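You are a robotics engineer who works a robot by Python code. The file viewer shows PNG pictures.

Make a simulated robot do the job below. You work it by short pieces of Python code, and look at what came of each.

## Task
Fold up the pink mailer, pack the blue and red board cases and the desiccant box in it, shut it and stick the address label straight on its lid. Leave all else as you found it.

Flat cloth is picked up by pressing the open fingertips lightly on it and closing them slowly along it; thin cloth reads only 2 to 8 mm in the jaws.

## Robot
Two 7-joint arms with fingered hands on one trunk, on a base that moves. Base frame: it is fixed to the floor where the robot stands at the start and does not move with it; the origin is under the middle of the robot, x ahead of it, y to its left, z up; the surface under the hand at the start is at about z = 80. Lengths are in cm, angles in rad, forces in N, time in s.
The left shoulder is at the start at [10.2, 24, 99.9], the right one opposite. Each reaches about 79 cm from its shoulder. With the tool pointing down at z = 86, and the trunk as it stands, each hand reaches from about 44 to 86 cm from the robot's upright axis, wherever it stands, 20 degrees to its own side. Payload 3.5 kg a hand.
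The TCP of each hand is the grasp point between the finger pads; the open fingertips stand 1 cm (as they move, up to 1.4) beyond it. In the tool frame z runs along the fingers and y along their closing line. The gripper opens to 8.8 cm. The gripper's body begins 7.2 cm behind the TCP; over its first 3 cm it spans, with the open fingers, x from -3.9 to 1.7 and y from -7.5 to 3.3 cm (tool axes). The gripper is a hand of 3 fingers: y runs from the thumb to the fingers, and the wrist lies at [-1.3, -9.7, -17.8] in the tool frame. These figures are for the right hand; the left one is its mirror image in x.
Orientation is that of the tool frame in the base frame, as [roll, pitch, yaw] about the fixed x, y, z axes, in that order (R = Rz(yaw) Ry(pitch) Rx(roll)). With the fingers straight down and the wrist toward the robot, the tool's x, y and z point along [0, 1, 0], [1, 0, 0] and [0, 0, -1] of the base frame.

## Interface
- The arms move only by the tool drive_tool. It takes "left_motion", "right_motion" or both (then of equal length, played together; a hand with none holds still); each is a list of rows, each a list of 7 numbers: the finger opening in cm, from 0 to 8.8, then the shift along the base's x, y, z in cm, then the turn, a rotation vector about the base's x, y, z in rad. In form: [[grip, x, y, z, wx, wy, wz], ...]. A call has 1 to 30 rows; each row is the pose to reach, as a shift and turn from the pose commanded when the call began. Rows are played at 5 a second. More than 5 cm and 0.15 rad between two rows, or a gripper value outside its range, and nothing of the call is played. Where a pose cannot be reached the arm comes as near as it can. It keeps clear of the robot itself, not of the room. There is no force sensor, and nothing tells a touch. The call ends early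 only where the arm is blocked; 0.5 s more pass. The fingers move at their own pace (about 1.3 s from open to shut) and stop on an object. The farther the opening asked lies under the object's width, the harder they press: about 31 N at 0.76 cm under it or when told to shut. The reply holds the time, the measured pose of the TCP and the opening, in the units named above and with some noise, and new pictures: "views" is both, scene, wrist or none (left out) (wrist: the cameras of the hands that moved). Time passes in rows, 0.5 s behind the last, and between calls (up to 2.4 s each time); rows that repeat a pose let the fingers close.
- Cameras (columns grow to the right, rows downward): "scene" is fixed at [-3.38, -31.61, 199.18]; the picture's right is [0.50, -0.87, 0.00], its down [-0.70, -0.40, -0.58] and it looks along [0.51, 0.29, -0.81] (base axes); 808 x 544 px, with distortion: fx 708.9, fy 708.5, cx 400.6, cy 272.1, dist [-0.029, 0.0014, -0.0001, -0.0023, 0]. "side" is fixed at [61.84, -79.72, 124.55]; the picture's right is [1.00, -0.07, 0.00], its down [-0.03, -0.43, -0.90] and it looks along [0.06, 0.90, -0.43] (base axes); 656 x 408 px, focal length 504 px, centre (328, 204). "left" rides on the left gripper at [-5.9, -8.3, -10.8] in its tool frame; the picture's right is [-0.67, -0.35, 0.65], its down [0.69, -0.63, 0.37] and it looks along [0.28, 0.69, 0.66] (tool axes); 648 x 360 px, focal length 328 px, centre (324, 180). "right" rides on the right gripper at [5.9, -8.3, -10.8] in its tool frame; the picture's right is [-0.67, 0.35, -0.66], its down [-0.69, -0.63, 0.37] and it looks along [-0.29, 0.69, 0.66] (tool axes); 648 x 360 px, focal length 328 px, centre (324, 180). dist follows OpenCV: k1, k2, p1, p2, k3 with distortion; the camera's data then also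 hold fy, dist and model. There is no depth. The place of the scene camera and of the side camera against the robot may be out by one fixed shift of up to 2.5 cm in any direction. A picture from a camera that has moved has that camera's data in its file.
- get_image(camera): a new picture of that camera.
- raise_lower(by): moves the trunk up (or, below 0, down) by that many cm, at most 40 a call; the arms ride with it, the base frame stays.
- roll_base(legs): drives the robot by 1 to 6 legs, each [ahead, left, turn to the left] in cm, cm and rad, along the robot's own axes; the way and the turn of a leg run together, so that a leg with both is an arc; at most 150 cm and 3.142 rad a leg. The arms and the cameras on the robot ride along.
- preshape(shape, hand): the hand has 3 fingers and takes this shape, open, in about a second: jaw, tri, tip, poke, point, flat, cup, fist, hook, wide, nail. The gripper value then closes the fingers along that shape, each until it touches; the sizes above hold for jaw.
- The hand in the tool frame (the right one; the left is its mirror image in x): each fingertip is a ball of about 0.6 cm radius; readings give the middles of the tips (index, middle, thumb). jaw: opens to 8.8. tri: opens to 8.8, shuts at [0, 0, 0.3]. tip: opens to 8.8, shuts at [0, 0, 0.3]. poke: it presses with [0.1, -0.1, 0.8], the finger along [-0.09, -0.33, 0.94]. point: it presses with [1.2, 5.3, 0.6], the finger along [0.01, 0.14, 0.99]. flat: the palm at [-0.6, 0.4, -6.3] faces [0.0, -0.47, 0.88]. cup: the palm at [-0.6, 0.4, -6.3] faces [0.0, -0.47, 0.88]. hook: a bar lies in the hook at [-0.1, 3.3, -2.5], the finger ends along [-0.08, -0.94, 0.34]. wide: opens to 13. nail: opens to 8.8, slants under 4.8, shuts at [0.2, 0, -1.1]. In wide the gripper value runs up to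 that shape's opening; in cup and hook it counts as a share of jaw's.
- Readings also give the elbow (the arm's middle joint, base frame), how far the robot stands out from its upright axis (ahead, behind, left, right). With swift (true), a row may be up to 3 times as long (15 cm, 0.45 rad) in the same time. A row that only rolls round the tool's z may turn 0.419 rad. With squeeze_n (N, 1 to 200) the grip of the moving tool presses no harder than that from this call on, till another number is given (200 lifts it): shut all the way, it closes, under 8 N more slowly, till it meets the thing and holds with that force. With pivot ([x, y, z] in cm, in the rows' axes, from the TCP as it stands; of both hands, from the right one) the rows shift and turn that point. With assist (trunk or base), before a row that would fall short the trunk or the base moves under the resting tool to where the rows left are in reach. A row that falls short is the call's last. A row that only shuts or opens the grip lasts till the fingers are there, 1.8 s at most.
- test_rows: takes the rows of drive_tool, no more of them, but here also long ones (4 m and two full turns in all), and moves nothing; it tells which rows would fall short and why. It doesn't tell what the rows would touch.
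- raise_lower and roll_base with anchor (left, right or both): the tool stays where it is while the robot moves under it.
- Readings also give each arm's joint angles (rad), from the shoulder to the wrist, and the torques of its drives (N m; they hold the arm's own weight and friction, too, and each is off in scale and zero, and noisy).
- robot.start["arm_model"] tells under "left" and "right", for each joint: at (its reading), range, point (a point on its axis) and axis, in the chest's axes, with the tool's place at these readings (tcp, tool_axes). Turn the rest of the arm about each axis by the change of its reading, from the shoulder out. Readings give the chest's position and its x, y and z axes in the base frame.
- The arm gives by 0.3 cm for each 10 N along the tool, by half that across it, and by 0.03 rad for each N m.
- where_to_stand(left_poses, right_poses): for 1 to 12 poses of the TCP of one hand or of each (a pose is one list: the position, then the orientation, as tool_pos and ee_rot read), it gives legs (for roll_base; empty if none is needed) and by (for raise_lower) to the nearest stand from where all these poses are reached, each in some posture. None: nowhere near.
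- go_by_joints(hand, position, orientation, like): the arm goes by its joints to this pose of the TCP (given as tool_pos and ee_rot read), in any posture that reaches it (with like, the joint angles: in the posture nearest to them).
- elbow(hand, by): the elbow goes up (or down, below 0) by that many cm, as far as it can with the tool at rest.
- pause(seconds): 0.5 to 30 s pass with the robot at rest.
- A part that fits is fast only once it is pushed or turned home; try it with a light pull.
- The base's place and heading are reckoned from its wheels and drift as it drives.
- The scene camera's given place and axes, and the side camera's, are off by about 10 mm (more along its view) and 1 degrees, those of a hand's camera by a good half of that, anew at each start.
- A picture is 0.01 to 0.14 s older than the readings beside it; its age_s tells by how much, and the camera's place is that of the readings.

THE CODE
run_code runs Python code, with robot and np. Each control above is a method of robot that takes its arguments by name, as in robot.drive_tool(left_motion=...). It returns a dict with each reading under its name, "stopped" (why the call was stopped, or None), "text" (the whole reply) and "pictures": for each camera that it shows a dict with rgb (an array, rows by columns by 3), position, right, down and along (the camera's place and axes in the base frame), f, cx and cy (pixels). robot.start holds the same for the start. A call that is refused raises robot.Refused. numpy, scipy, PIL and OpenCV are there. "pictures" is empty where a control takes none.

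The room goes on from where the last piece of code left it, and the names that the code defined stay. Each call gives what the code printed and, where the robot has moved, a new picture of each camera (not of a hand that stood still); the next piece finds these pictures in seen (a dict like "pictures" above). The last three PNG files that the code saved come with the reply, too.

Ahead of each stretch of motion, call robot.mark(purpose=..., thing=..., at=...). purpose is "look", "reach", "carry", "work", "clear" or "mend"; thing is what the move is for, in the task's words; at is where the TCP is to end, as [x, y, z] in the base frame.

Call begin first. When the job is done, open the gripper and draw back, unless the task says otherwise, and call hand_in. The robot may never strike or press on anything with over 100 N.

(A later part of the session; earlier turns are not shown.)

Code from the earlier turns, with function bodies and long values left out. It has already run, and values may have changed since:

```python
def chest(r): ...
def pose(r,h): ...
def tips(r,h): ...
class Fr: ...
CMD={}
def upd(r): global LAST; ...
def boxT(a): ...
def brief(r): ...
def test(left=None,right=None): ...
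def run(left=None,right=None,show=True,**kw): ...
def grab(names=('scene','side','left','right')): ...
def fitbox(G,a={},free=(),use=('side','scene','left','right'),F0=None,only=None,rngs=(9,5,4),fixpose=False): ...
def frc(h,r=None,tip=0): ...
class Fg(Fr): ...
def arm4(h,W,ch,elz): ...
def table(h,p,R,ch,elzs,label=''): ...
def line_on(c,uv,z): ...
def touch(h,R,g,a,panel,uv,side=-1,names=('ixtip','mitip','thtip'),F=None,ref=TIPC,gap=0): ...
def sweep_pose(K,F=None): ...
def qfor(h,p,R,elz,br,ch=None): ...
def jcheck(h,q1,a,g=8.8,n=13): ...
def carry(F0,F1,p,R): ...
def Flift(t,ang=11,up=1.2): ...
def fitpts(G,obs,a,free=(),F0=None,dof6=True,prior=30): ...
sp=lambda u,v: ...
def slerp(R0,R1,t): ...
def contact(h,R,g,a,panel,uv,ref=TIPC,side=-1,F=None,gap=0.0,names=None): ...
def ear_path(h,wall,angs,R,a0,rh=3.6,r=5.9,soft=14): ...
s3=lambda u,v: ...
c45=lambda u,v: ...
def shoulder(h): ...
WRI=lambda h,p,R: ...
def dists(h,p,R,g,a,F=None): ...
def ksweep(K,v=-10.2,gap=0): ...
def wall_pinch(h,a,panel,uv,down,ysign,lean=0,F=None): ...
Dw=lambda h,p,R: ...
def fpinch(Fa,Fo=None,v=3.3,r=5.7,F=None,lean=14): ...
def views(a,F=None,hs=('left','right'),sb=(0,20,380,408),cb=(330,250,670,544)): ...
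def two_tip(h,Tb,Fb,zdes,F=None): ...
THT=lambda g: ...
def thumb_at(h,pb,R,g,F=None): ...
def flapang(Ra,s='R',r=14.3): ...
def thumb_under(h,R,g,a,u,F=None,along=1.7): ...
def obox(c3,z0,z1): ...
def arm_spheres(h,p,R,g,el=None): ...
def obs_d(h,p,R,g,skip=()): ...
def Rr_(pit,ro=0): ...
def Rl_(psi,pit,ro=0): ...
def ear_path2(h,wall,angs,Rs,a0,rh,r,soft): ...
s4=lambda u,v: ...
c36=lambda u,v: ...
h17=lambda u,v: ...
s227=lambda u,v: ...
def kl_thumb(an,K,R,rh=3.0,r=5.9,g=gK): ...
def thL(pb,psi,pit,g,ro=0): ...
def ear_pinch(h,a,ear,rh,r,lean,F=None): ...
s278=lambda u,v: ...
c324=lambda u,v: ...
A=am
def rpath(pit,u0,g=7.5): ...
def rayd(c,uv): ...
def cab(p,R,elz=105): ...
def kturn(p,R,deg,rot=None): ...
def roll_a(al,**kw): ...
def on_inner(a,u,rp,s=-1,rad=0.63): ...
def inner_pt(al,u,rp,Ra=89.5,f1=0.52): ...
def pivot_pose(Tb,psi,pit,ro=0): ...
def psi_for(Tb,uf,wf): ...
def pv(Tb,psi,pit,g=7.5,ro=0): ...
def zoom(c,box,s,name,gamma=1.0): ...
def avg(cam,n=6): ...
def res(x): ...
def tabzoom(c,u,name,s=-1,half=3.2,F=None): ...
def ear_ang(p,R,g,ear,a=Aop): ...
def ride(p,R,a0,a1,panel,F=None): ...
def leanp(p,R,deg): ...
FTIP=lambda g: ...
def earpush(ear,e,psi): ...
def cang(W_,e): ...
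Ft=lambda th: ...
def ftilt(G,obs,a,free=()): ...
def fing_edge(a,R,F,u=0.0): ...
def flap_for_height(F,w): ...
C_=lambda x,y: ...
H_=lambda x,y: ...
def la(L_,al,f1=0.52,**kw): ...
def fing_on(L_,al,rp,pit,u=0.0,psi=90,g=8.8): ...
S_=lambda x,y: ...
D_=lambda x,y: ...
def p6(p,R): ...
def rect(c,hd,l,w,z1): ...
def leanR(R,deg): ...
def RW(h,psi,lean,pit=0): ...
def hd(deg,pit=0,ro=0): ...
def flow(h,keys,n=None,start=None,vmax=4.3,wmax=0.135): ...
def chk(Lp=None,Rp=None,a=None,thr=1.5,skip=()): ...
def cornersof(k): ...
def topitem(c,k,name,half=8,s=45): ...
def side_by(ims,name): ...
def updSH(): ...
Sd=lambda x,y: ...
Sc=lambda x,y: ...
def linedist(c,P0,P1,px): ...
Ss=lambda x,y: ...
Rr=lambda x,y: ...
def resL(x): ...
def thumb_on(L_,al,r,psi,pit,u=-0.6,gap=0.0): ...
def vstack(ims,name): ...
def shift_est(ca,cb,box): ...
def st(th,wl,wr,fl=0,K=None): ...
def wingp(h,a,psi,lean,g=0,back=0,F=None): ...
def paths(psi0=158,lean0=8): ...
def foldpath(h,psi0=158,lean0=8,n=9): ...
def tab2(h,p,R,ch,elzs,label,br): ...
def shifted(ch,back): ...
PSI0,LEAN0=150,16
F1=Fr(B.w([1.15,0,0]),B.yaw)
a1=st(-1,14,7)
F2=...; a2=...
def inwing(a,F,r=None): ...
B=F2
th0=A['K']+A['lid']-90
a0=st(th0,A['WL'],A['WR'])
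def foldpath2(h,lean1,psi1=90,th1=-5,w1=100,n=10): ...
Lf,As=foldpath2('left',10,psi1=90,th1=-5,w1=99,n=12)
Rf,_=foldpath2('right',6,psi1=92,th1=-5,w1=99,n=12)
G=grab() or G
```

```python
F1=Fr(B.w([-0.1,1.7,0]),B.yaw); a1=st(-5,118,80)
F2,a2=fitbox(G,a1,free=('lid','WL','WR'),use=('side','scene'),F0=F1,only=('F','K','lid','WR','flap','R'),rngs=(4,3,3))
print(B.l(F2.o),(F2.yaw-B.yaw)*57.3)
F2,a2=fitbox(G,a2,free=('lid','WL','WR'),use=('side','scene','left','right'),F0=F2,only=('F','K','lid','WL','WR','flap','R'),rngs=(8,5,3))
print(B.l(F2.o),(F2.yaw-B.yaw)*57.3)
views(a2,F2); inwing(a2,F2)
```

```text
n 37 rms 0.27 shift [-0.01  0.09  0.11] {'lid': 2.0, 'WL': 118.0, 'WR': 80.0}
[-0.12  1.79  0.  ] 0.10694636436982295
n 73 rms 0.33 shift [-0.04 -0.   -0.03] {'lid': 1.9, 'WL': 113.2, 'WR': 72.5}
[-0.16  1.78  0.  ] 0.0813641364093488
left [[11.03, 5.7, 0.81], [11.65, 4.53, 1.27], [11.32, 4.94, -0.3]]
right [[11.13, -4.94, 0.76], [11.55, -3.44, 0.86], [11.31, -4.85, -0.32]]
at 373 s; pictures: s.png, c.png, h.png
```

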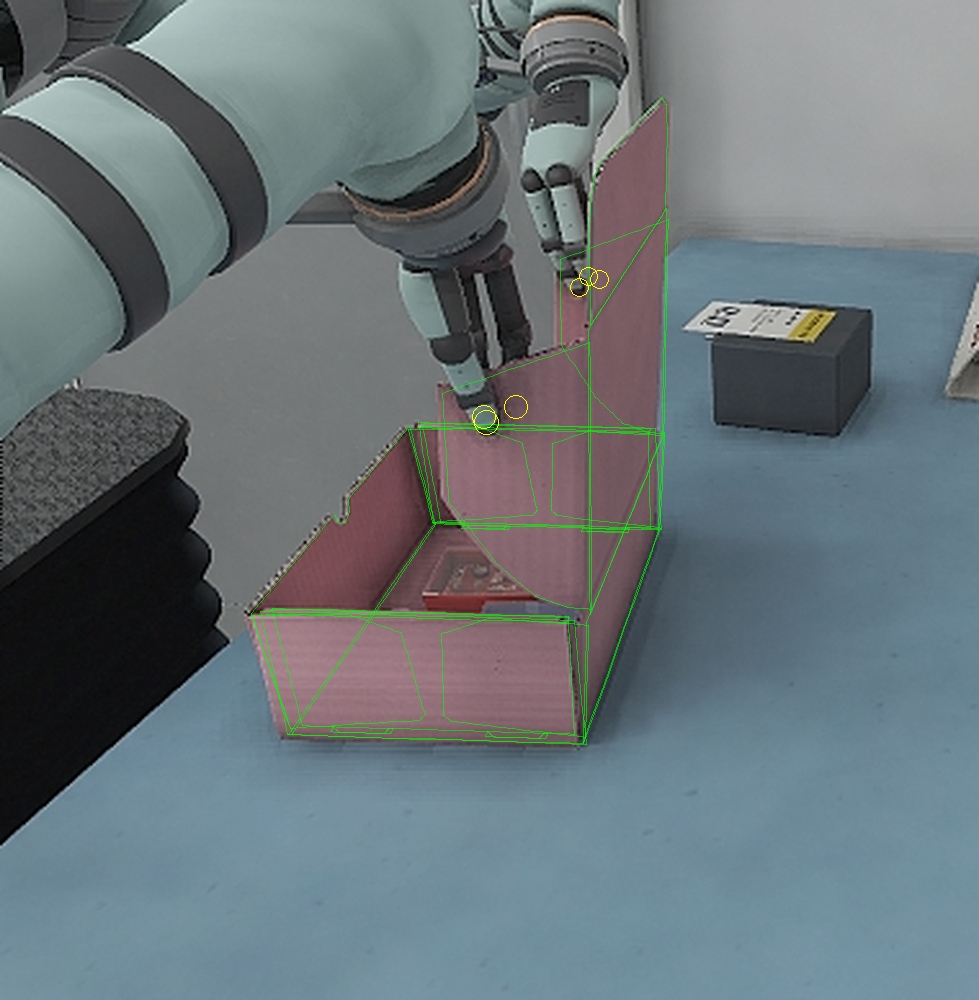

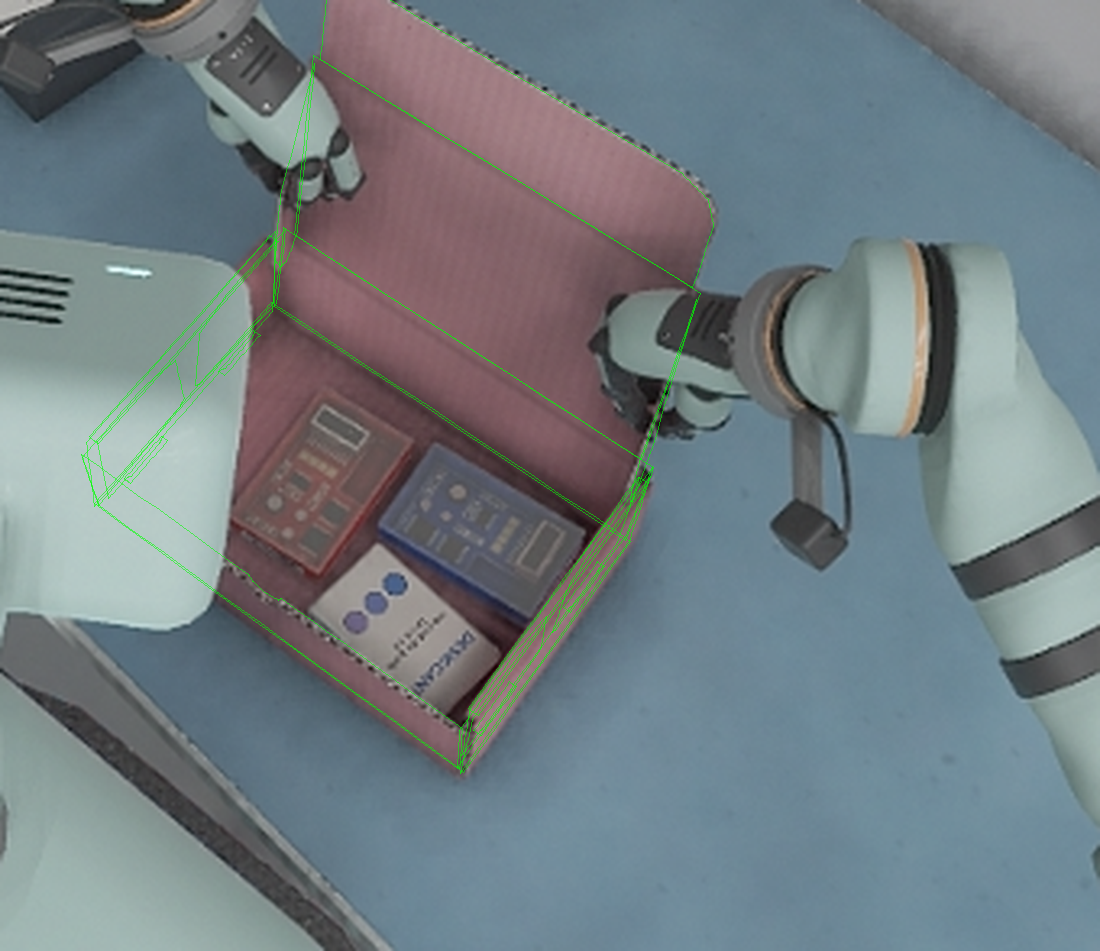

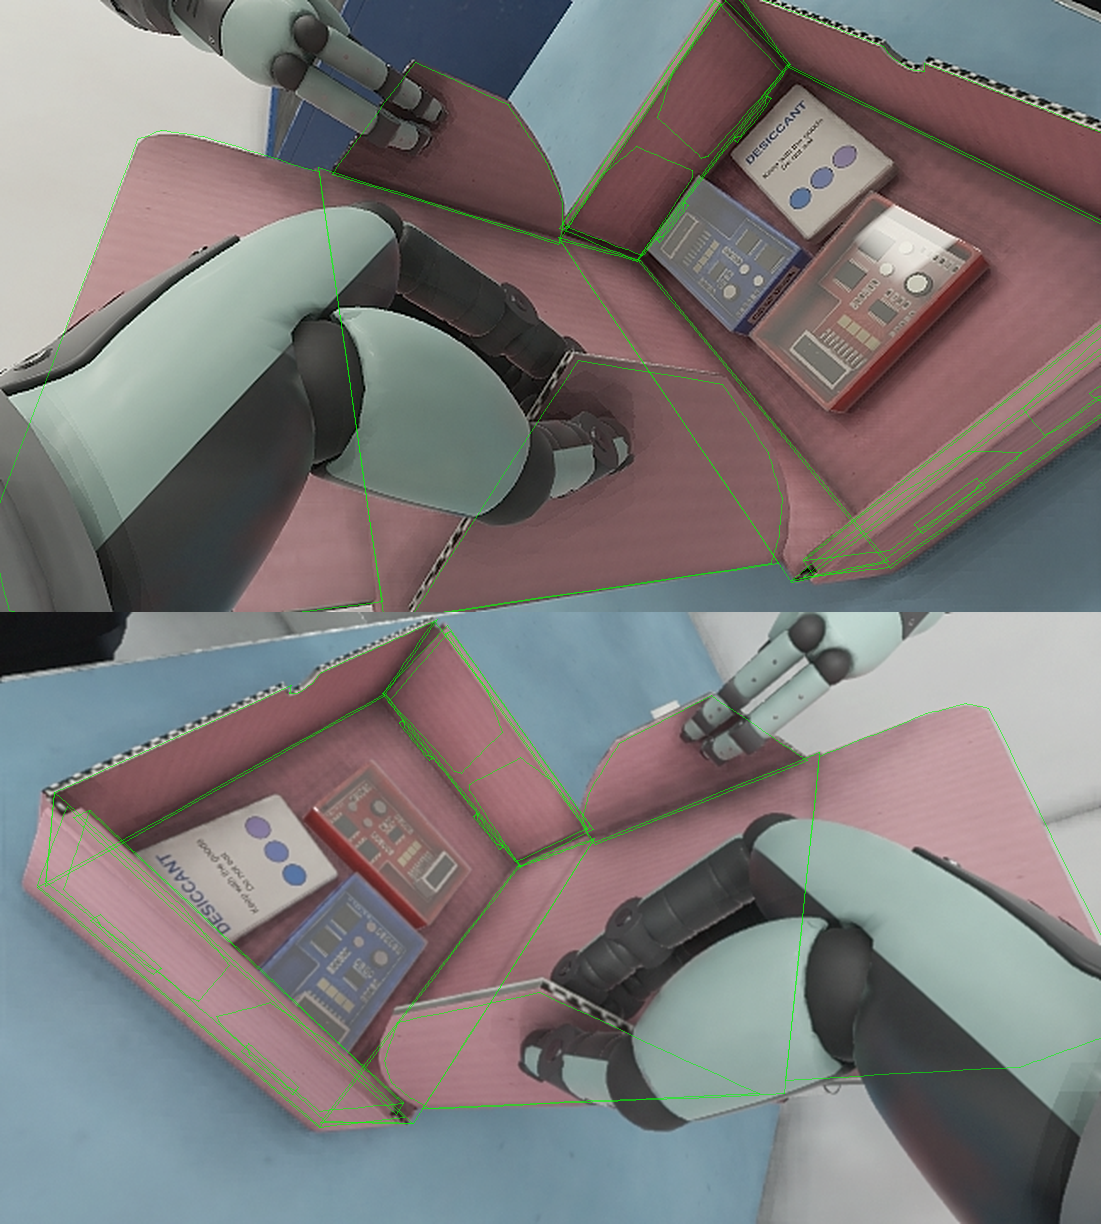

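```python
B=F2; acur=st(-4.1,115,74); A.update(lid=acur['lid'],WL=115,WR=74)
WN={'left':'WL','right':'WR'}
def setpin(a):
    global PIN
    PIN={h:(np.linalg.inv(boxT(a)[WN[h]])@np.r_[B.l(CMD[h][0]+CMD[h][1]@np.array([0,0,0.3])),1]) for h in WN}
def wp2(h,a,R,g=0,dz=0): return (B.w((boxT(a)[WN[h]]@PIN[h])[:3])-R@np.array([0,0,0.3])+[0,0,dz],R,g)
setpin(acur); print(PIN)
sts=[st(-4.1,115,w) for w in(80,88,96,101)]+[st(-4.1,w,wr) for w,wr in((110,101),(104,100),(100,100))]
Lp=[wp2('left',a,CMD['left'][1],dz=-0.1) for a in sts]; Rp=[wp2('right',a,CMD['right'][1],dz=-0.1) for a in sts]
chk(Lp,Rp,sts,thr=1.5)
robot.mark(purpose='work',thing='side wings of the mailer lid',at=[float(x) for x in Rp[-1][0]])
r=run(Lp,Rp)
G=grab() or G
F2,a2=fitbox(G,sts[-1],free=('lid','WL','WR'),use=('side','scene','left','right'),F0=B,only=('F','K','lid','WL','WR','flap','R'),rngs=(8,5,3))
print(B.l(F2.o),(F2.yaw-B.yaw)*57.3)
views(a2,F2); inwing(a2,F2); print(frc('left'),frc('right'))
```

```text
{'left': array([26.81, 16.15,  0.6 ,  1.  ]), 'right': array([ 26.75, -15.64,   0.22,   1.  ])}
0 L [ 5.4  8.8 19.3] Dw34 ['WL:thtip -0.62']  R [  5.3 -11.9  19.2] Dw38 ['WR:thtip -0.18']
1 L [ 5.4  8.8 19.3] Dw34 ['WL:thtip -0.62']  R [  5.3 -11.3  19.2] Dw39 ['WR:thtip -0.17']
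2 L [ 5.4  8.8 19.3] Dw34 ['WL:thtip -0.62']  R [  5.3 -10.7  19.2] Dw39 ['WR:thtip -0.18']
3 L [ 5.4  8.8 19.3] Dw34 ['WL:thtip -0.62']  R [  5.4 -10.3  19.2] Dw39 ['WR:thtip -0.19']
4 L [ 5.2  9.2 19.3] Dw34 ['WL:thtip -0.59']  R [  5.4 -10.3  19.2] Dw39 ['WR:thtip -0.19']
5 L [ 5.   9.6 19.3] Dw34 ['WL:thtip -0.57']  R [  5.4 -10.4  19.2] Dw39 ['WR:thtip -0.19']
6 L [ 4.9 10.  19.3] Dw34 ['WL:thtip -0.56']  R [  5.4 -10.4  19.2] Dw39 ['WR:thtip -0.19']
NOTE ["left joints allow a turn about the tool's z of: [4.189, -1.92]", "right joints allow a turn about the tool's z of: [0.698, -5.76]"]
t 374.7 stopped None
left jaw tcp [ 4.67  9.99 19.55] err(B) [-0.24  0.03  0.24] rot [ 0.15 -0.03  0.15] open 0.18
   tips [[4.29, 9.47, 19.13], [5.54, 9.51, 19.58], [4.6, 10.69, 19.34]] tool [[-0.45, 0.52, 0.35], [0.86, 0.48, 0.12], [-0.11, -0.7, 0.2]]
   q [0.817, 1.072, -0.438, 2.115, 2.049, -1.571, -0.099] tau [9.17, 5.85, 5.84, 1.79, 0.52, 0.58, -0.03] elb [37.75, 31.88, 107.31]
right wide tcp [  5.25 -10.42  19.4 ] err(B) [-0.12  0.    0.18] rot [ 0.01 -0.08 -0.08] open 0.34
   tips [[4.65, -10.18, 19.08], [6.12, -10.01, 19.42], [4.96, -11.27, 19.2]] tool [[0.62, 0.26, 0.26], [-0.88, 0.38, 0.07], [0.33, -0.84, 0.17]]
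   q [1.171, 0.791, -0.785, 1.909, -2.037, 1.513, 2.244] tau [10.56, 3.47, 5.1, -0.16, -0.18, -0.43, -0.05] elb [32.04, -53.55, 109.15]
n 73 rms 0.32 shift [ 0.03 -0.01  0.07] {'lid': 2.3, 'WL': 101.5, 'WR': 94.8}
[ 0.03 -0.01  0.  ] 0.07447401666110254
left [[11.11, 5.57, 0.83], [11.64, 4.37, 1.03], [11.34, 5.04, -0.31]]
right [[11.08, -5.06, 0.8], [11.52, -3.63, 1.08], [11.22, -4.66, -0.26]]
[-0.57  1.24  0.29] [-1.11 -1.93  4.51]
at 375 s; pictures: scene, right, left, side, s.png, c.png, h.png
```

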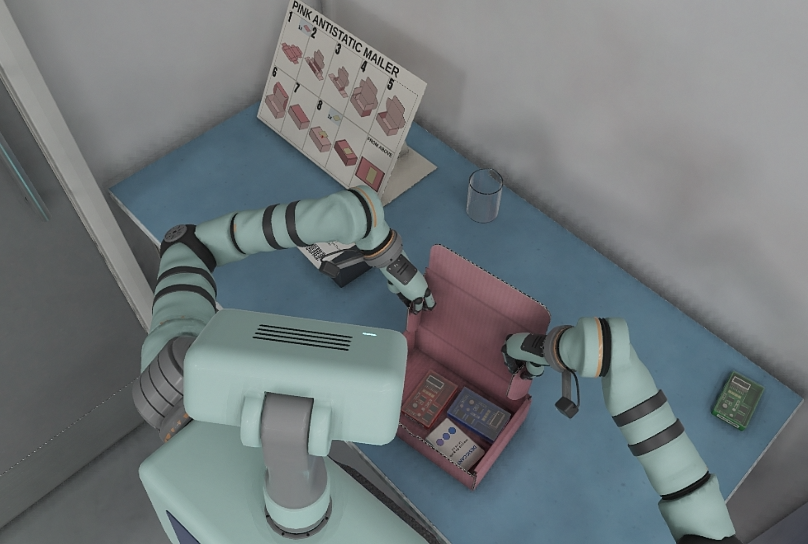

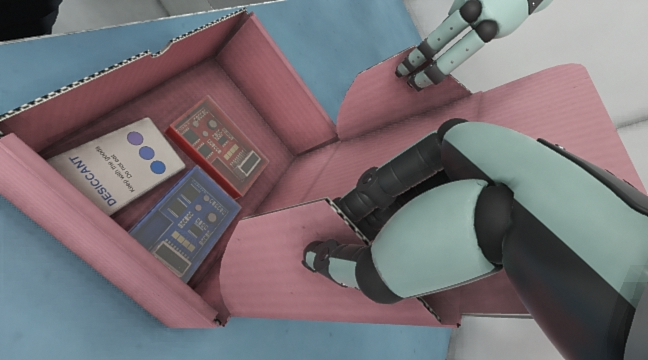

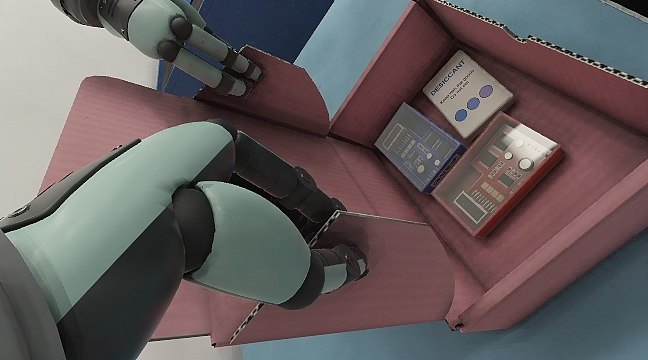

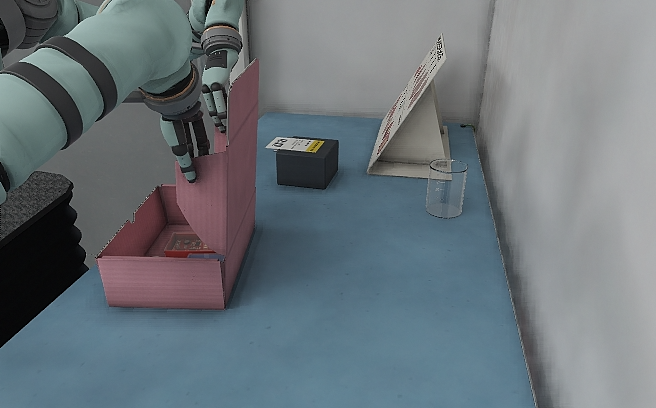

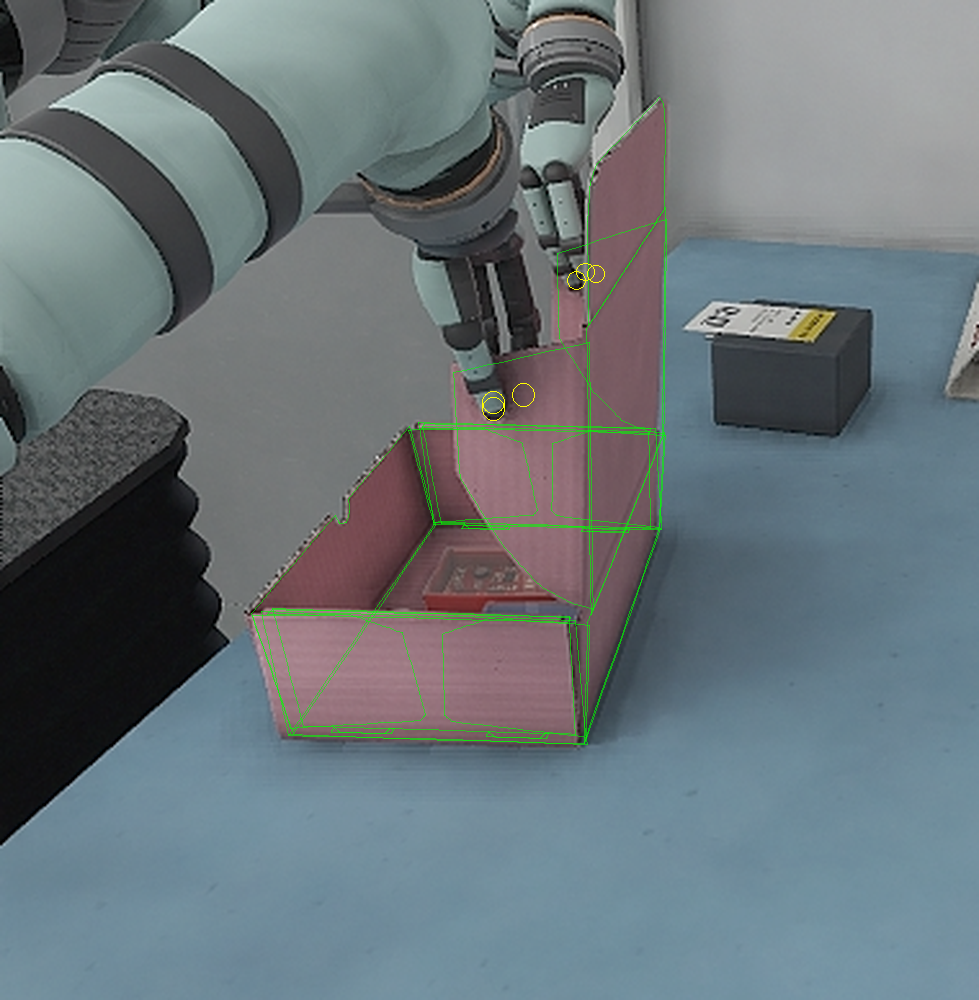

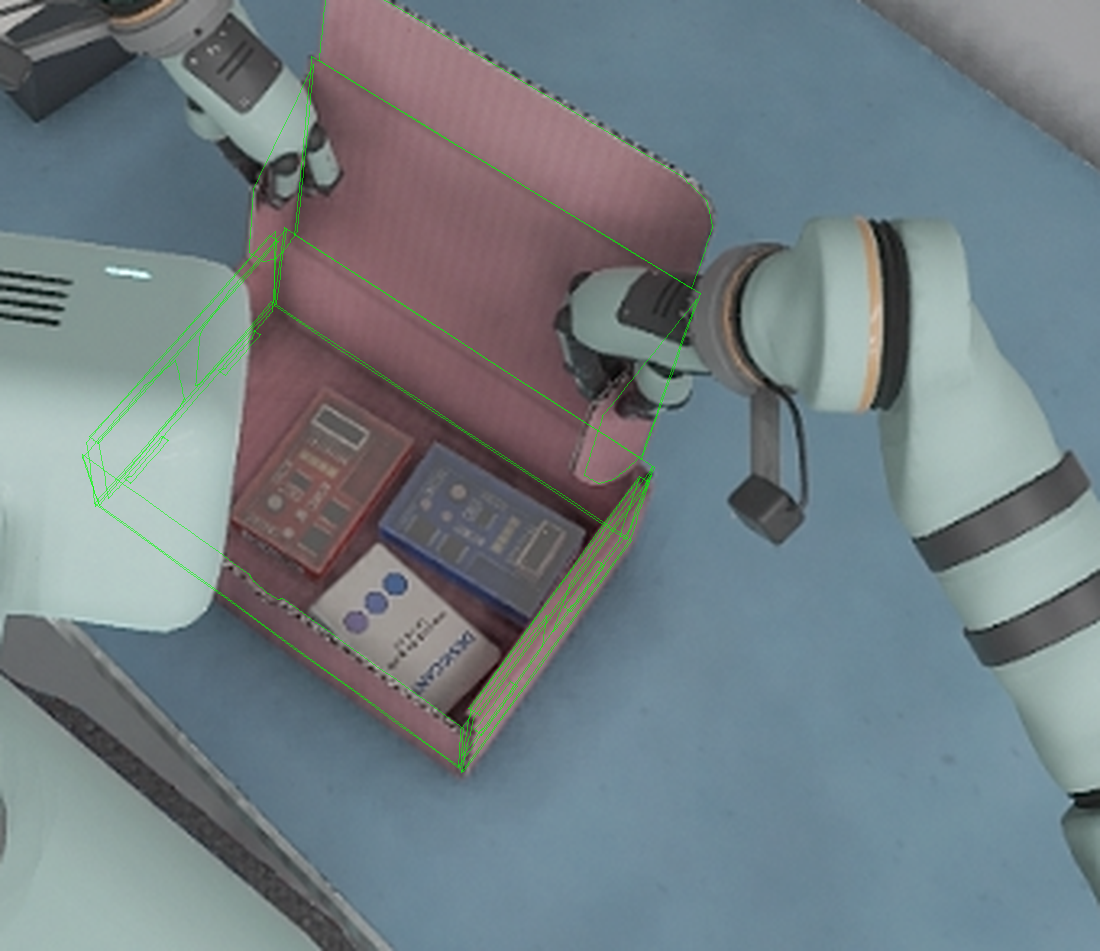

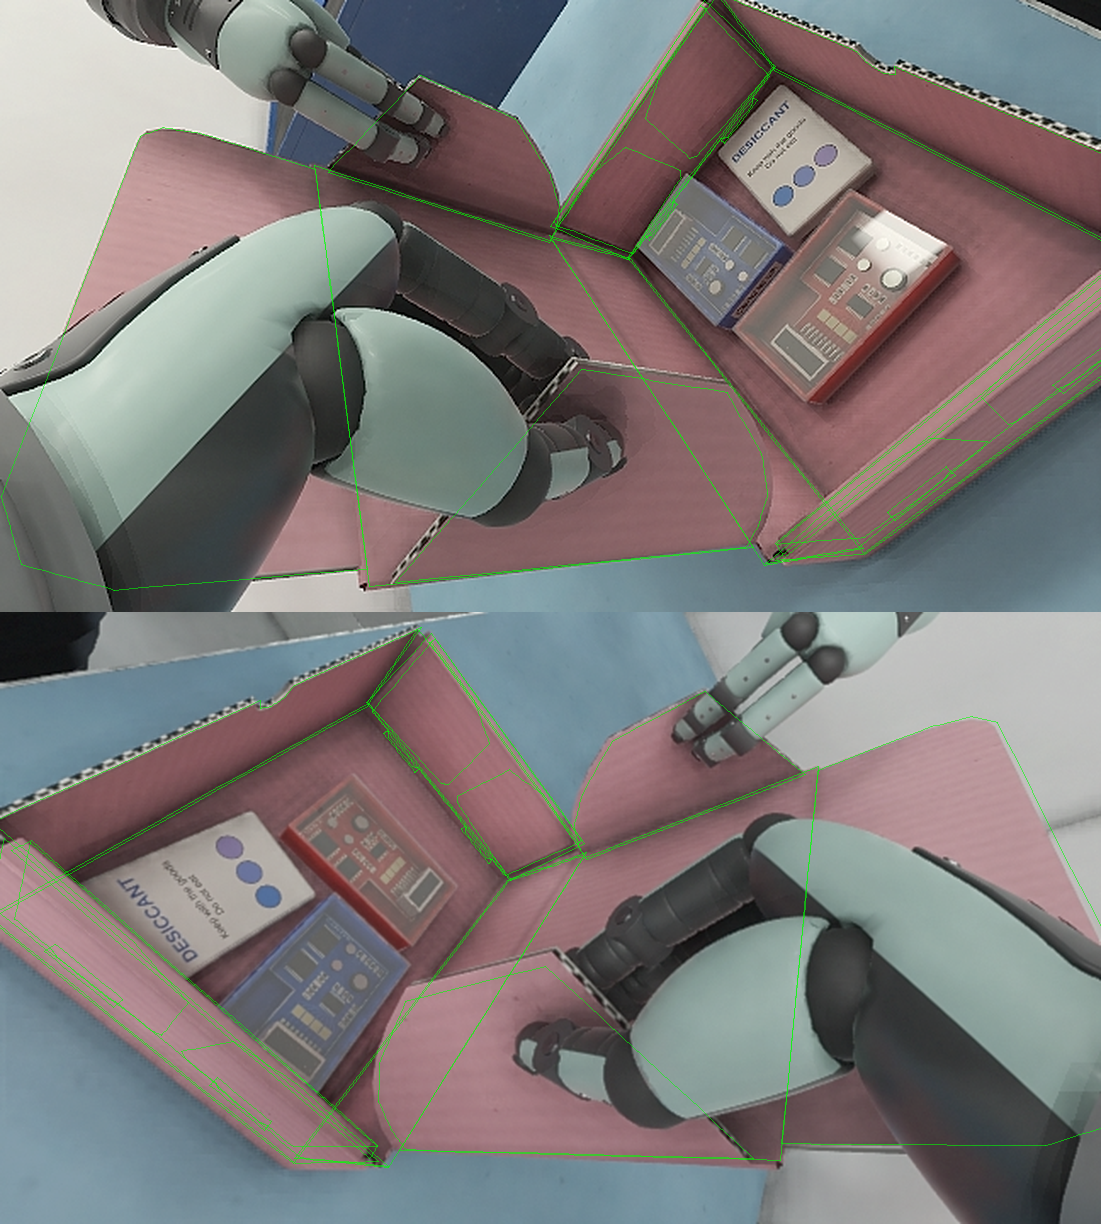

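```python
for h in('left','right'): print(h,[j['range'] for j in robot.start['arm_model'][h]['joints']] if 'joints' in robot.start['arm_model'][h] else robot.start['arm_model'][h])
B=F2; acur=st(-3.8,103,97.5); A.update(lid=acur['lid'],WL=103,WR=97.5); setpin(acur); print(PIN)
for back in(12,15,18):
    ch=shifted(chest(LAST),back); print('back',back)
    for h,br in(('left',-1),('right',1)):
        tab2(h,*CMD[h],ch,(96,102,108),h+' now',br)
        for th,ps,ln,pit in(((20,90,36,0),(46,90,62,0)) if h=='left' else((20,96,26,2),(46,102,45,5))):
            p,R,_=wp2(h,st(th,98,98),RW(h,ps,ln,pit)); tab2(h,p,R,ch,(94,98,102,108),h+' %d'%th,br)
```

```text
left {'at': [-0.21764, 1.65841, 1.41372, 2.04867, 2.49495, -2.14047, 1.29294], 'range': [[-1.15192, 2.96706], [-0.40143, 2.56563], [-2.56563, 2.56563], [0.03491, 2.51327], [-2.86234, 2.86234], [-2.86234, 2.86234], [-3.00197, 3.00197]], 'point': [[3.6, 17.13, 0.06], [3.17, 23.86, 0.11], [2.75, 32.84, 0.96], [2.81, 53.6, 5.62], [6.27, 51.3, 14.27], [12.86, 41.18, 29.5], [17.43, 41.19, 26.45]], 'axis': [[0.0016, -0.9549, -0.297], [0.9771, 0.0647, -0.2028], [0.0464, -0.9945, -0.0937], [0.9326, 0.0767, -0.3527], [-0.3392, 0.5204, -0.7837], [-0.8785, -0.2365, -0.415], [-0.8314, -0.0016, 0.5557]], 'slides': [False, False, False, False, False, False, False], 'tcp': [27.87, 39.95, 15.91], 'tool_axes': [[-0.0001, 1.0, 0.0027], [0.9441, -0.0008, 0.3296], [0.3296, 0.0026, -0.9441]]}
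right {'at': [2.64697, 0.74072, -1.50098, 1.84656, -2.00765, 1.79263, -2.03715], 'range': [[-1.15192, 2.96706], [-0.40143, 2.56563], [-2.56563, 2.56563], [0.03491, 2.51327], [-2.86234, 2.86234], [-2.86234, 2.86234], [-3.00197, 3.00197]], 'point': [[3.62, -17.47, 0.0], [4.56, -23.11, 3.58], [8.41, -24.67, 11.6], [17.8, -25.49, 30.67], [19.26, -16.13, 32.12], [19.62, 3.17, 29.76], [24.19, 3.18, 26.7]], 'axis': [[-0.0005, -0.9558, 0.294], [0.8818, -0.1391, -0.4506], [0.4263, -0.1735, 0.8878], [-0.8937, 0.0708, 0.443], [0.0184, 0.9924, -0.1216], [-0.015, 0.3916, -0.92], [0.831, 0.0023, -0.5562]], 'slides': [False, False, False, False, False, False, False], 'tcp': [34.62, 4.48, 16.16], 'tool_axes': [[-0.0011, 1.0, 0.0025], [0.9444, 0.0002, 0.3289], [0.3289, 0.0027, -0.9444]]}
{'left': array([26.73, 16.13,  0.35,  1.  ]), 'right': array([ 26.67, -15.61,   0.42,   1.  ])}
back 12
left now | 96: - | 102 [1.98 -2.09 -0.21] | 108 [2.08 -1.65 -0.38]
left 20 | 94 [1.53 -1.76 -0.50] | 98 [1.52 -1.50 -0.49] | 102 [1.52 -1.29 -0.48] | 108 [1.49 -1.02 -0.46]
left 46 | 94 [0.84 -0.86 -0.84] | 98 [0.68 -0.74 -0.61] | 102 [0.49 -0.65 -0.34] | 108 [0.15 -0.61 0.14]
right now | 96: - | 102 [2.88 2.49 1.05] | 108 [-2.22 1.75 1.73]
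right 20 | 94: - | 98 [-2.66 1.80 1.61] | 102 [-2.39 1.54 1.82] | 108 [-2.11 1.23 2.01]
right 46 | 94 [-2.67 1.44 1.57] | 98 [-2.54 1.24 1.78] | 102 [-2.46 1.06 1.97] | 108 [-2.40 0.82 2.23]
back 15
left now | 96: - | 102 [1.90 -2.24 -0.26] | 108 [2.07 -1.71 -0.44]
left 20 | 94 [1.51 -1.80 -0.57] | 98 [1.53 -1.51 -0.56] | 102 [1.54 -1.29 -0.55] | 108 [1.54 -1.01 -0.54]
left 46 | 94 [0.90 -0.85 -0.89] | 98 [0.75 -0.71 -0.67] | 102 [0.56 -0.62 -0.41] | 108 [0.21 -0.55 0.08]
right now | 96: - | 102: - | 108 [-2.42 1.88 1.53]
right 20 | 94: - | 98 [-2.75 1.87 1.45] | 102 [-2.41 1.57 1.70] | 108 [-2.08 1.24 1.90]
right 46 | 94 [-2.66 1.46 1.46] | 98 [-2.50 1.24 1.69] | 102 [-2.39 1.05 1.86] | 108 [-2.28 0.80 2.11]
back 18
left now | 96: - | 102: - | 108 [2.02 -1.80 -0.51]
left 20 | 94 [1.48 -1.87 -0.66] | 98 [1.53 -1.54 -0.63] | 102 [1.56 -1.30 -0.63] | 108 [1.59 -1.01 -0.63]
left 46 | 94 [0.96 -0.84 -0.96] | 98 [0.83 -0.70 -0.75] | 102 [0.65 -0.58 -0.50] | 108 [0.27 -0.49 0.00]
right now | 96: - | 102: - | 108: -
right 20 | 94: - | 98 [-3.00 2.02 1.19] | 102 [-2.47 1.63 1.56] | 108 [-2.06 1.27 1.78]
right 46 | 94 [-2.68 1.50 1.34] | 98 [-2.46 1.25 1.58] | 102 [-2.32 1.05 1.75] | 108 [-2.16 0.78 1.97]
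at 375 s; pictures: none, as the robot has not moved
```

```python
Gpre=G; prev={h:pose(LAST,h) for h in CMD}
robot.mark(purpose='work',thing='lid of the pink mailer',at=[float(x) for x in CMD['left'][0]])
r=upd(robot.roll_base(legs=[[-14,0,0]],anchor='both')); print(r['text'])
brief(r); updSH()
G=grab()
F2,a2=fitbox(G,acur,free=('lid','WL','WR'),use=('side','scene'),F0=B,only=('F','K','lid','WR','flap','R'),rngs=(4,3))
print(B.l(F2.o),(F2.yaw-B.yaw)*57.3)
views(a2,F2); inwing(a2,F2); print(frc('left'),frc('right'))
```

```text
time_s: 378.3
left_tool_pos: [51.45, -1.39, 99.62]
left_ee_rot: [-3.137, -0.175, -0.121]
left_opening: 0.23
left_shape: jaw
left_fingertips: [[-0.45, 0.52, 0.35], [0.86, 0.48, 0.12], [0.1, -0.68, 0.18]]
left_joint angles: [1.093, 0.824, -0.534, 1.473, 2.073, -1.696, -0.387]
left_joint torques: [14.49, 5.11, 6.18, 2.52, 0.64, 0.64, -0.05]
left_elbow: [29.72, 25.98, 108.14]
right_tool_pos: [49.53, -21.53, 99.53]
right_ee_rot: [-3.138, 0.109, 3.051]
right_opening: 0.35
right_shape: wide
right_fingertips: [[0.62, 0.26, 0.26], [-0.88, 0.38, 0.07], [0.21, -0.83, 0.24]]
right_joint angles: [1.388, 0.6, -0.862, 1.187, -1.904, 1.546, 1.765]
right_joint torques: [13.32, 3.42, 5.17, 1.11, 0.15, -0.33, -0.01]
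right_elbow: [23.24, -44.86, 112.45]
trunk travel left (down, up): [-24.0, 21.5]
robot x, y, heading: [-7.23, -8.39, -0.166]
stands out: [63.2, 25.3, 47.8, 38.7]
chest position: [-6.03, -8.48, 116.26]
chest axes: [[0.9783, -0.1642, -0.1262], [0.1654, 0.9862, -0.0005], [0.1245, -0.0203, 0.992]]
t 378.3 stopped None
left jaw tcp [ 4.43 10.09 19.51] err(B) [-0.46  0.13  0.2 ] rot [ 0.26 -0.03  0.17] open 0.23
   tips [[4.05, 9.57, 19.09], [5.3, 9.61, 19.54], [4.56, 10.77, 19.35]] tool [[-0.45, 0.52, 0.35], [0.86, 0.48, 0.12], [0.1, -0.68, 0.18]]
   q [1.093, 0.824, -0.534, 1.473, 2.073, -1.696, -0.387] tau [14.49, 5.11, 6.18, 2.52, 0.64, 0.64, -0.05] elb [29.72, 25.98, 108.14]
right wide tcp [  4.94 -10.13  19.42] err(B) [-0.38  0.28  0.2 ] rot [ 0.01 -0.25 -0.14] open 0.35
   tips [[4.35, -9.89, 19.09], [5.81, -9.73, 19.45], [4.78, -10.97, 19.16]] tool [[0.62, 0.26, 0.26], [-0.88, 0.38, 0.07], [0.21, -0.83, 0.24]]
   q [1.388, 0.6, -0.862, 1.187, -1.904, 1.546, 1.765] tau [13.32, 3.42, 5.17, 1.11, 0.15, -0.33, -0.01] elb [23.24, -44.86, 112.45]
n 35 rms 0.25 shift [-0.25 -0.    0.21] {'lid': 1.7, 'WL': 103.0, 'WR': 97.5}
[-0.25 -0.03  0.  ] 0.2108398496840724
left [[11.01, 5.61, 0.55], [11.56, 4.43, 0.79], [11.32, 4.86, -0.51]]
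right [[11.04, -5.28, 0.83], [11.5, -3.88, 1.18], [11.14, -4.72, -0.18]]
[-1.68  1.65 -0.59] [-0.47 -2.04  3.62]
at 378 s; pictures: scene, side, s.png, c.png, h.png
```

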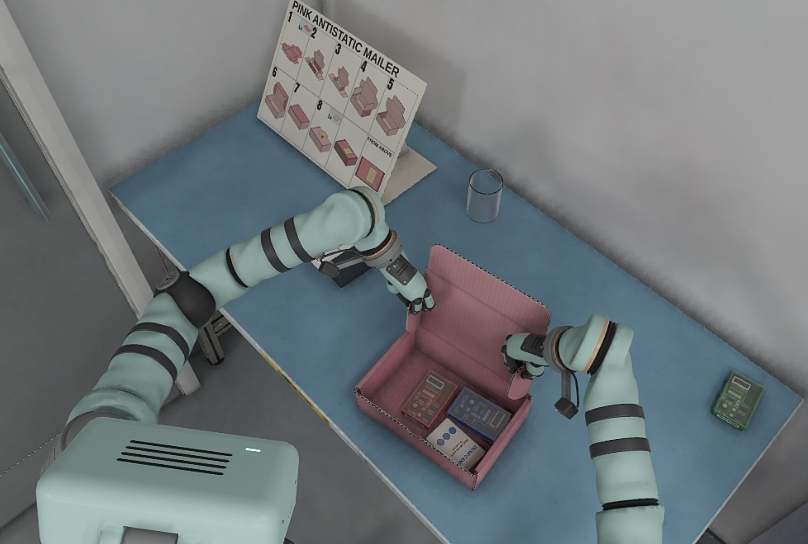

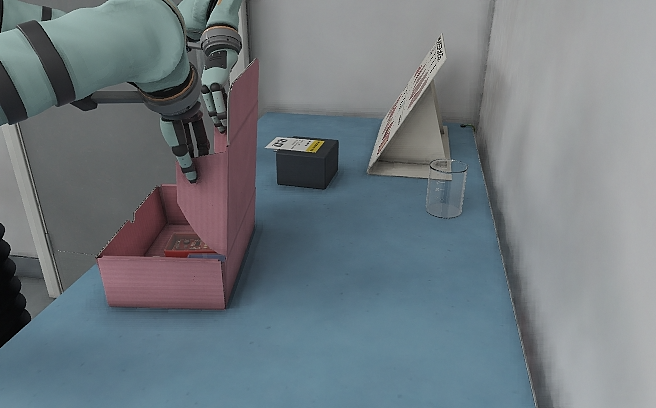

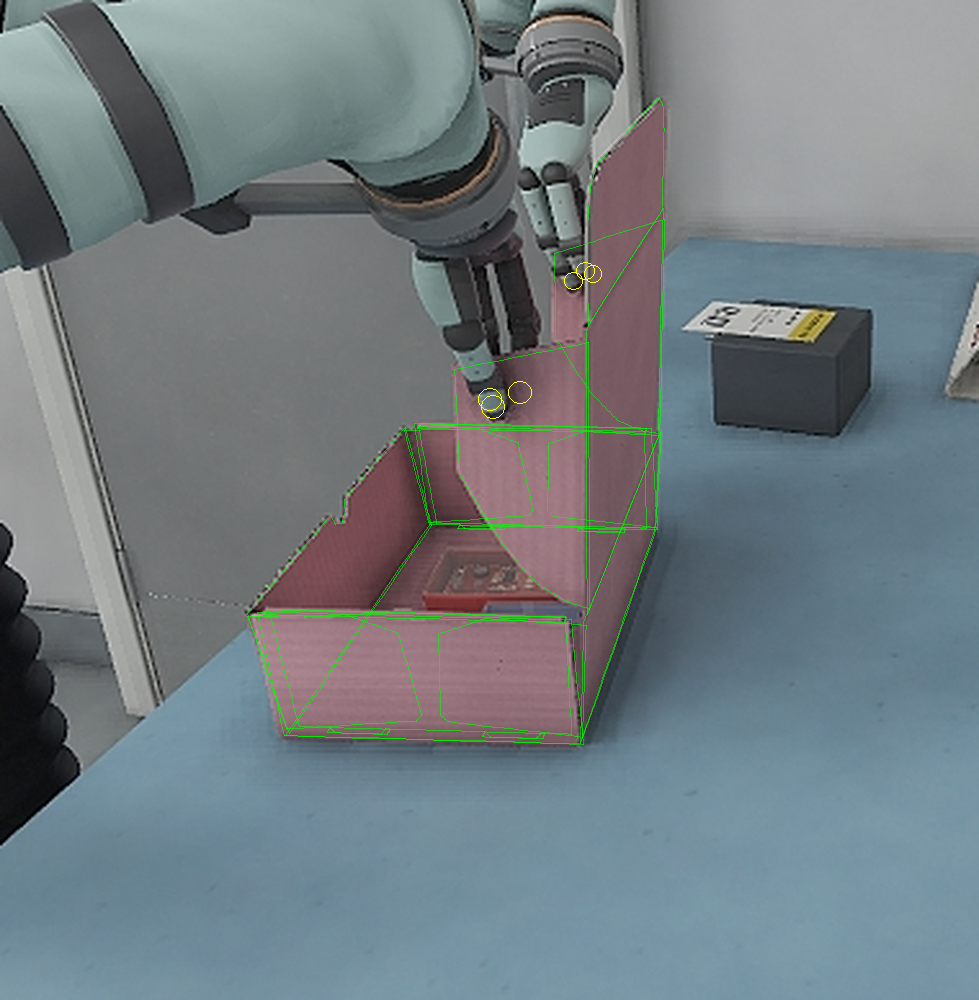

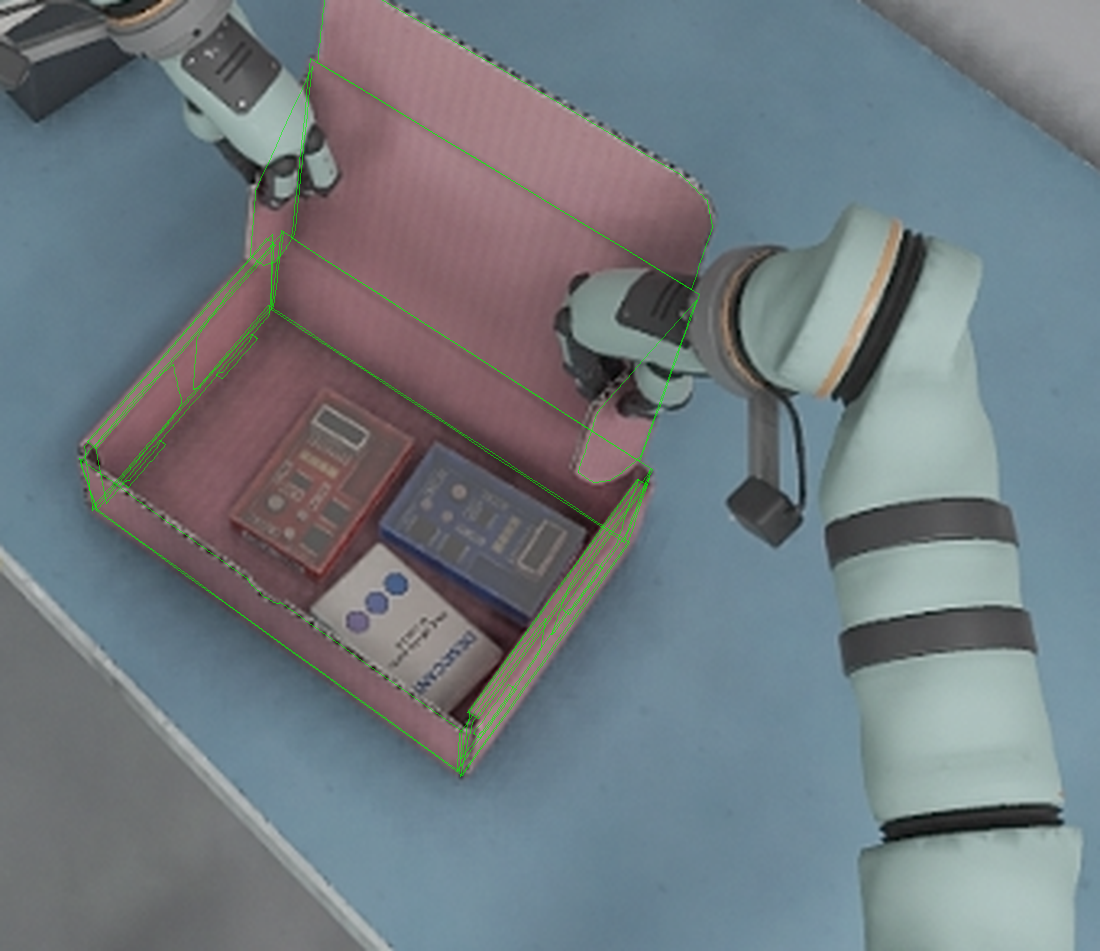

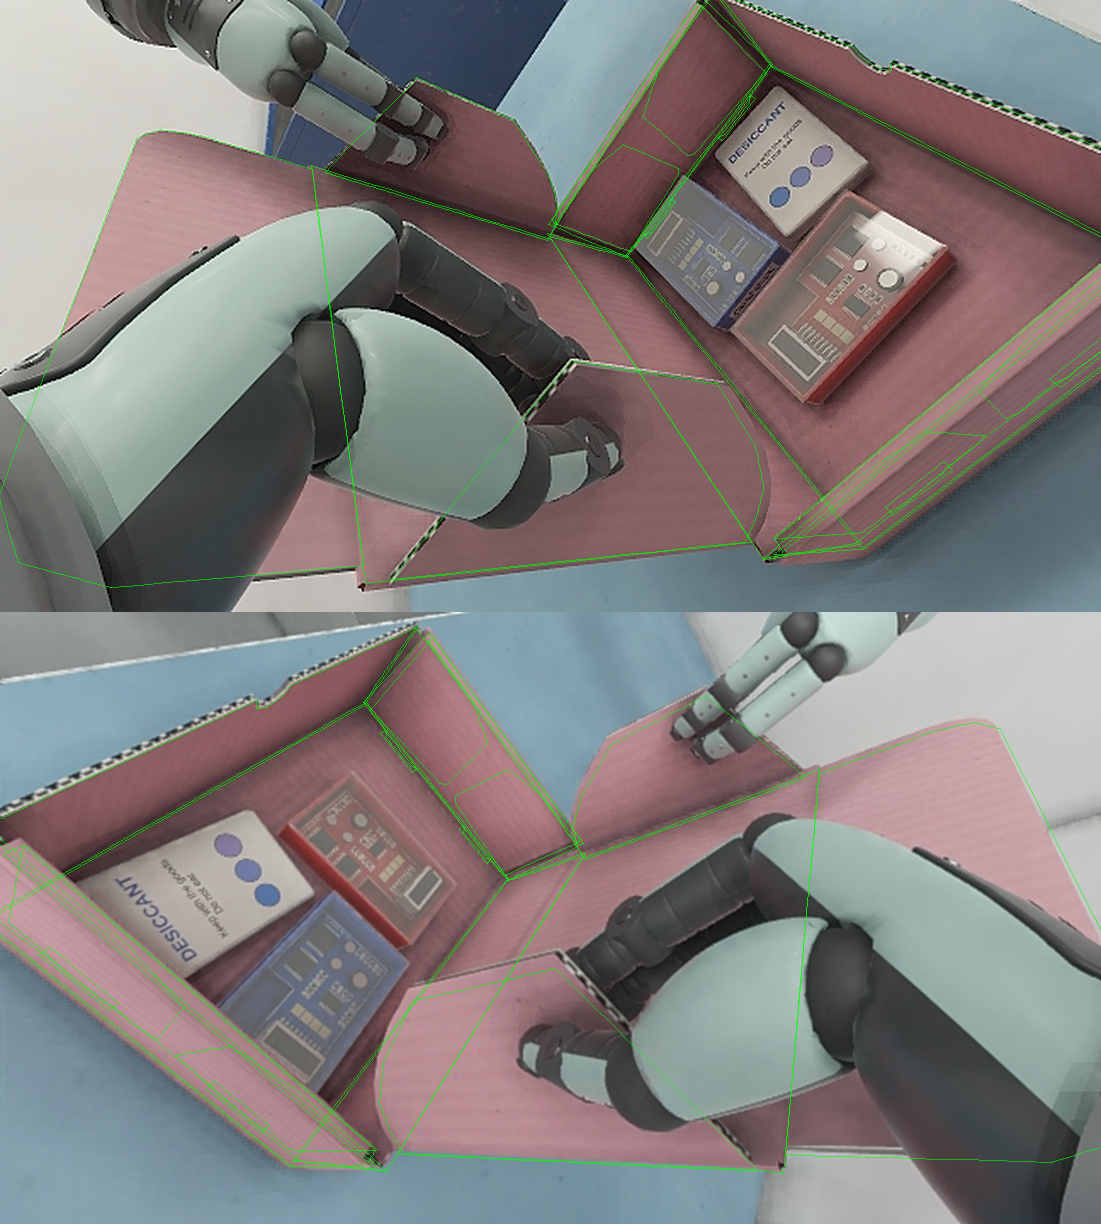

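```python
F2,a2=fitbox(G,acur,free=('lid','WL','WR'),use=('side','scene','left','right'),F0=F2,only=('F','K','lid','WL','WR','flap','R','L'),rngs=(6,4,3))
print(B.l(F2.o),(F2.yaw-B.yaw)*57.3); inwing(a2,F2)
B=F2; acur=st(a2['lid']-6,103,97.5); A.update(lid=acur['lid'],WL=103,WR=97.5); setpin(acur); print(PIN); th0=acur['lid']-6
R0={h:CMD[h][1] for h in CMD}
def lowerpath(th1,ends,n=12,w1=97):
    L={h:[] for h in ends}; As=[]
    wt=np.ones(n); wt[0]=0.6; wt[-1]=0.6
    for t in np.cumsum(wt)/wt.sum():
        k=np.clip((t-0.45)/0.55,0,1); a=st(th0+(th1-th0)*t,103-3*min(1,t*2)+(w1-100)*k,97.5+2.5*min(1,t*3)+(w1-100)*k); As.append(a)
        for h,(ps,ln,pit,ps0,ln0) in ends.items():
            L[h].append(wp2(h,a,RW(h,ps0+(ps-ps0)*t,ln0+(ln-ln0)*t,pit*t),dz=-0.05))
    return L['left'],L['right'],As
for re in((100,52,4,92,6),(94,56,0,92,6)):
    Lp,Rp,As=lowerpath(50,{'left':(90,63,0,90,10),'right':re})
    chk(Lp[2::3],Rp[2::3],As[2::3],thr=2.2); test(Lp,Rp); tab2('right',*Rp[-1][:2],chest(LAST),(94,98,102,108),'R',1); print([cab(*Rp[-1][:2],e) for e in(96,102)])
```

```text
n 59 rms 0.24 shift [ 0.15 -0.01  0.04] {'lid': 2.1, 'WL': 101.4, 'WR': 96.6}
[-0.1  -0.03  0.  ] 0.25417011591971805
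left [[11.04, 5.66, 0.7], [11.58, 4.47, 0.91], [11.35, 4.94, -0.37]]
right [[11.07, -5.35, 0.9], [11.52, -3.94, 1.22], [11.16, -4.8, -0.12]]
{'left': array([26.73, 16.01,  0.37,  1.  ]), 'right': array([ 26.67, -15.59,   0.42,   1.  ])}
0 L [ 2.6 10.1 18.1] Dw42 ['WL:thtip -0.33']  R [  3.  -10.3  18.2] Dw48 ['WR:thtip -0.39']
1 L [ 0.1 10.2 16.2] Dw36 ['WL:thtip -0.33']  R [  0.6 -10.3  16.4] Dw42 ['flap:palm 2.12', 'WR:thtip -0.40']
2 L [-1.8 10.3 13.8] Dw32 ['WL:thtip -0.32']  R [ -1.3 -10.4  14. ] Dw38 ['flap:palm 1.85', 'WR:thtip -0.40']
3 L [-2.9 10.4 11.3] Dw31 ['WL:thtip -0.32']  R [ -2.5 -10.5  11.7] Dw36 ['flap:palm 1.61', 'WR:thtip -0.40']
every row is in reach
left fingertips at the last pose, as now bent (base frame): [[43.6, -0.5, 91.0], [44.0, -0.6, 92.4], [43.9, 0.7, 91.6]]
right fingertips at the last pose, as now bent (base frame): [[41.6, -20.6, 91.3], [42.3, -20.3, 92.6], [41.8, -21.6, 91.8]]
R | 94 [-2.69 1.22 1.63] | 98 [-2.62 1.05 1.86] | 102 [-2.59 0.90 2.07] | 108 [-2.62 0.70 2.41]
[13.7, 12.3]
0 L [ 2.6 10.1 18.1] Dw42 ['WL:thtip -0.33']  R [  3.  -10.3  18.2] Dw47 ['WR:thtip -0.39']
1 L [ 0.1 10.2 16.2] Dw36 ['WL:thtip -0.33']  R [  0.6 -10.2  16.4] Dw41 ['WR:thtip -0.39']
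2 L [-1.8 10.3 13.8] Dw32 ['WL:thtip -0.32']  R [ -1.4 -10.4  14. ] Dw37 ['WR:thtip -0.38']
3 L [-2.9 10.4 11.3] Dw31 ['WL:thtip -0.32']  R [ -2.5 -10.4  11.6] Dw35 ['WR:thtip -0.38']
every row is in reach
left fingertips at the last pose, as now bent (base frame): [[43.6, -0.5, 91.0], [44.0, -0.6, 92.4], [43.9, 0.7, 91.6]]
right fingertips at the last pose, as now bent (base frame): [[41.7, -20.5, 91.3], [42.3, -20.4, 92.7], [41.7, -21.6, 91.8]]
R | 94 [-2.88 1.09 1.90] | 98 [-2.88 0.97 2.16] | 102 [-2.92 0.87 2.40] | 108 [-3.04 0.76 2.79]
[13.0, 12.2]
at 378 s; pictures: scene, side
```

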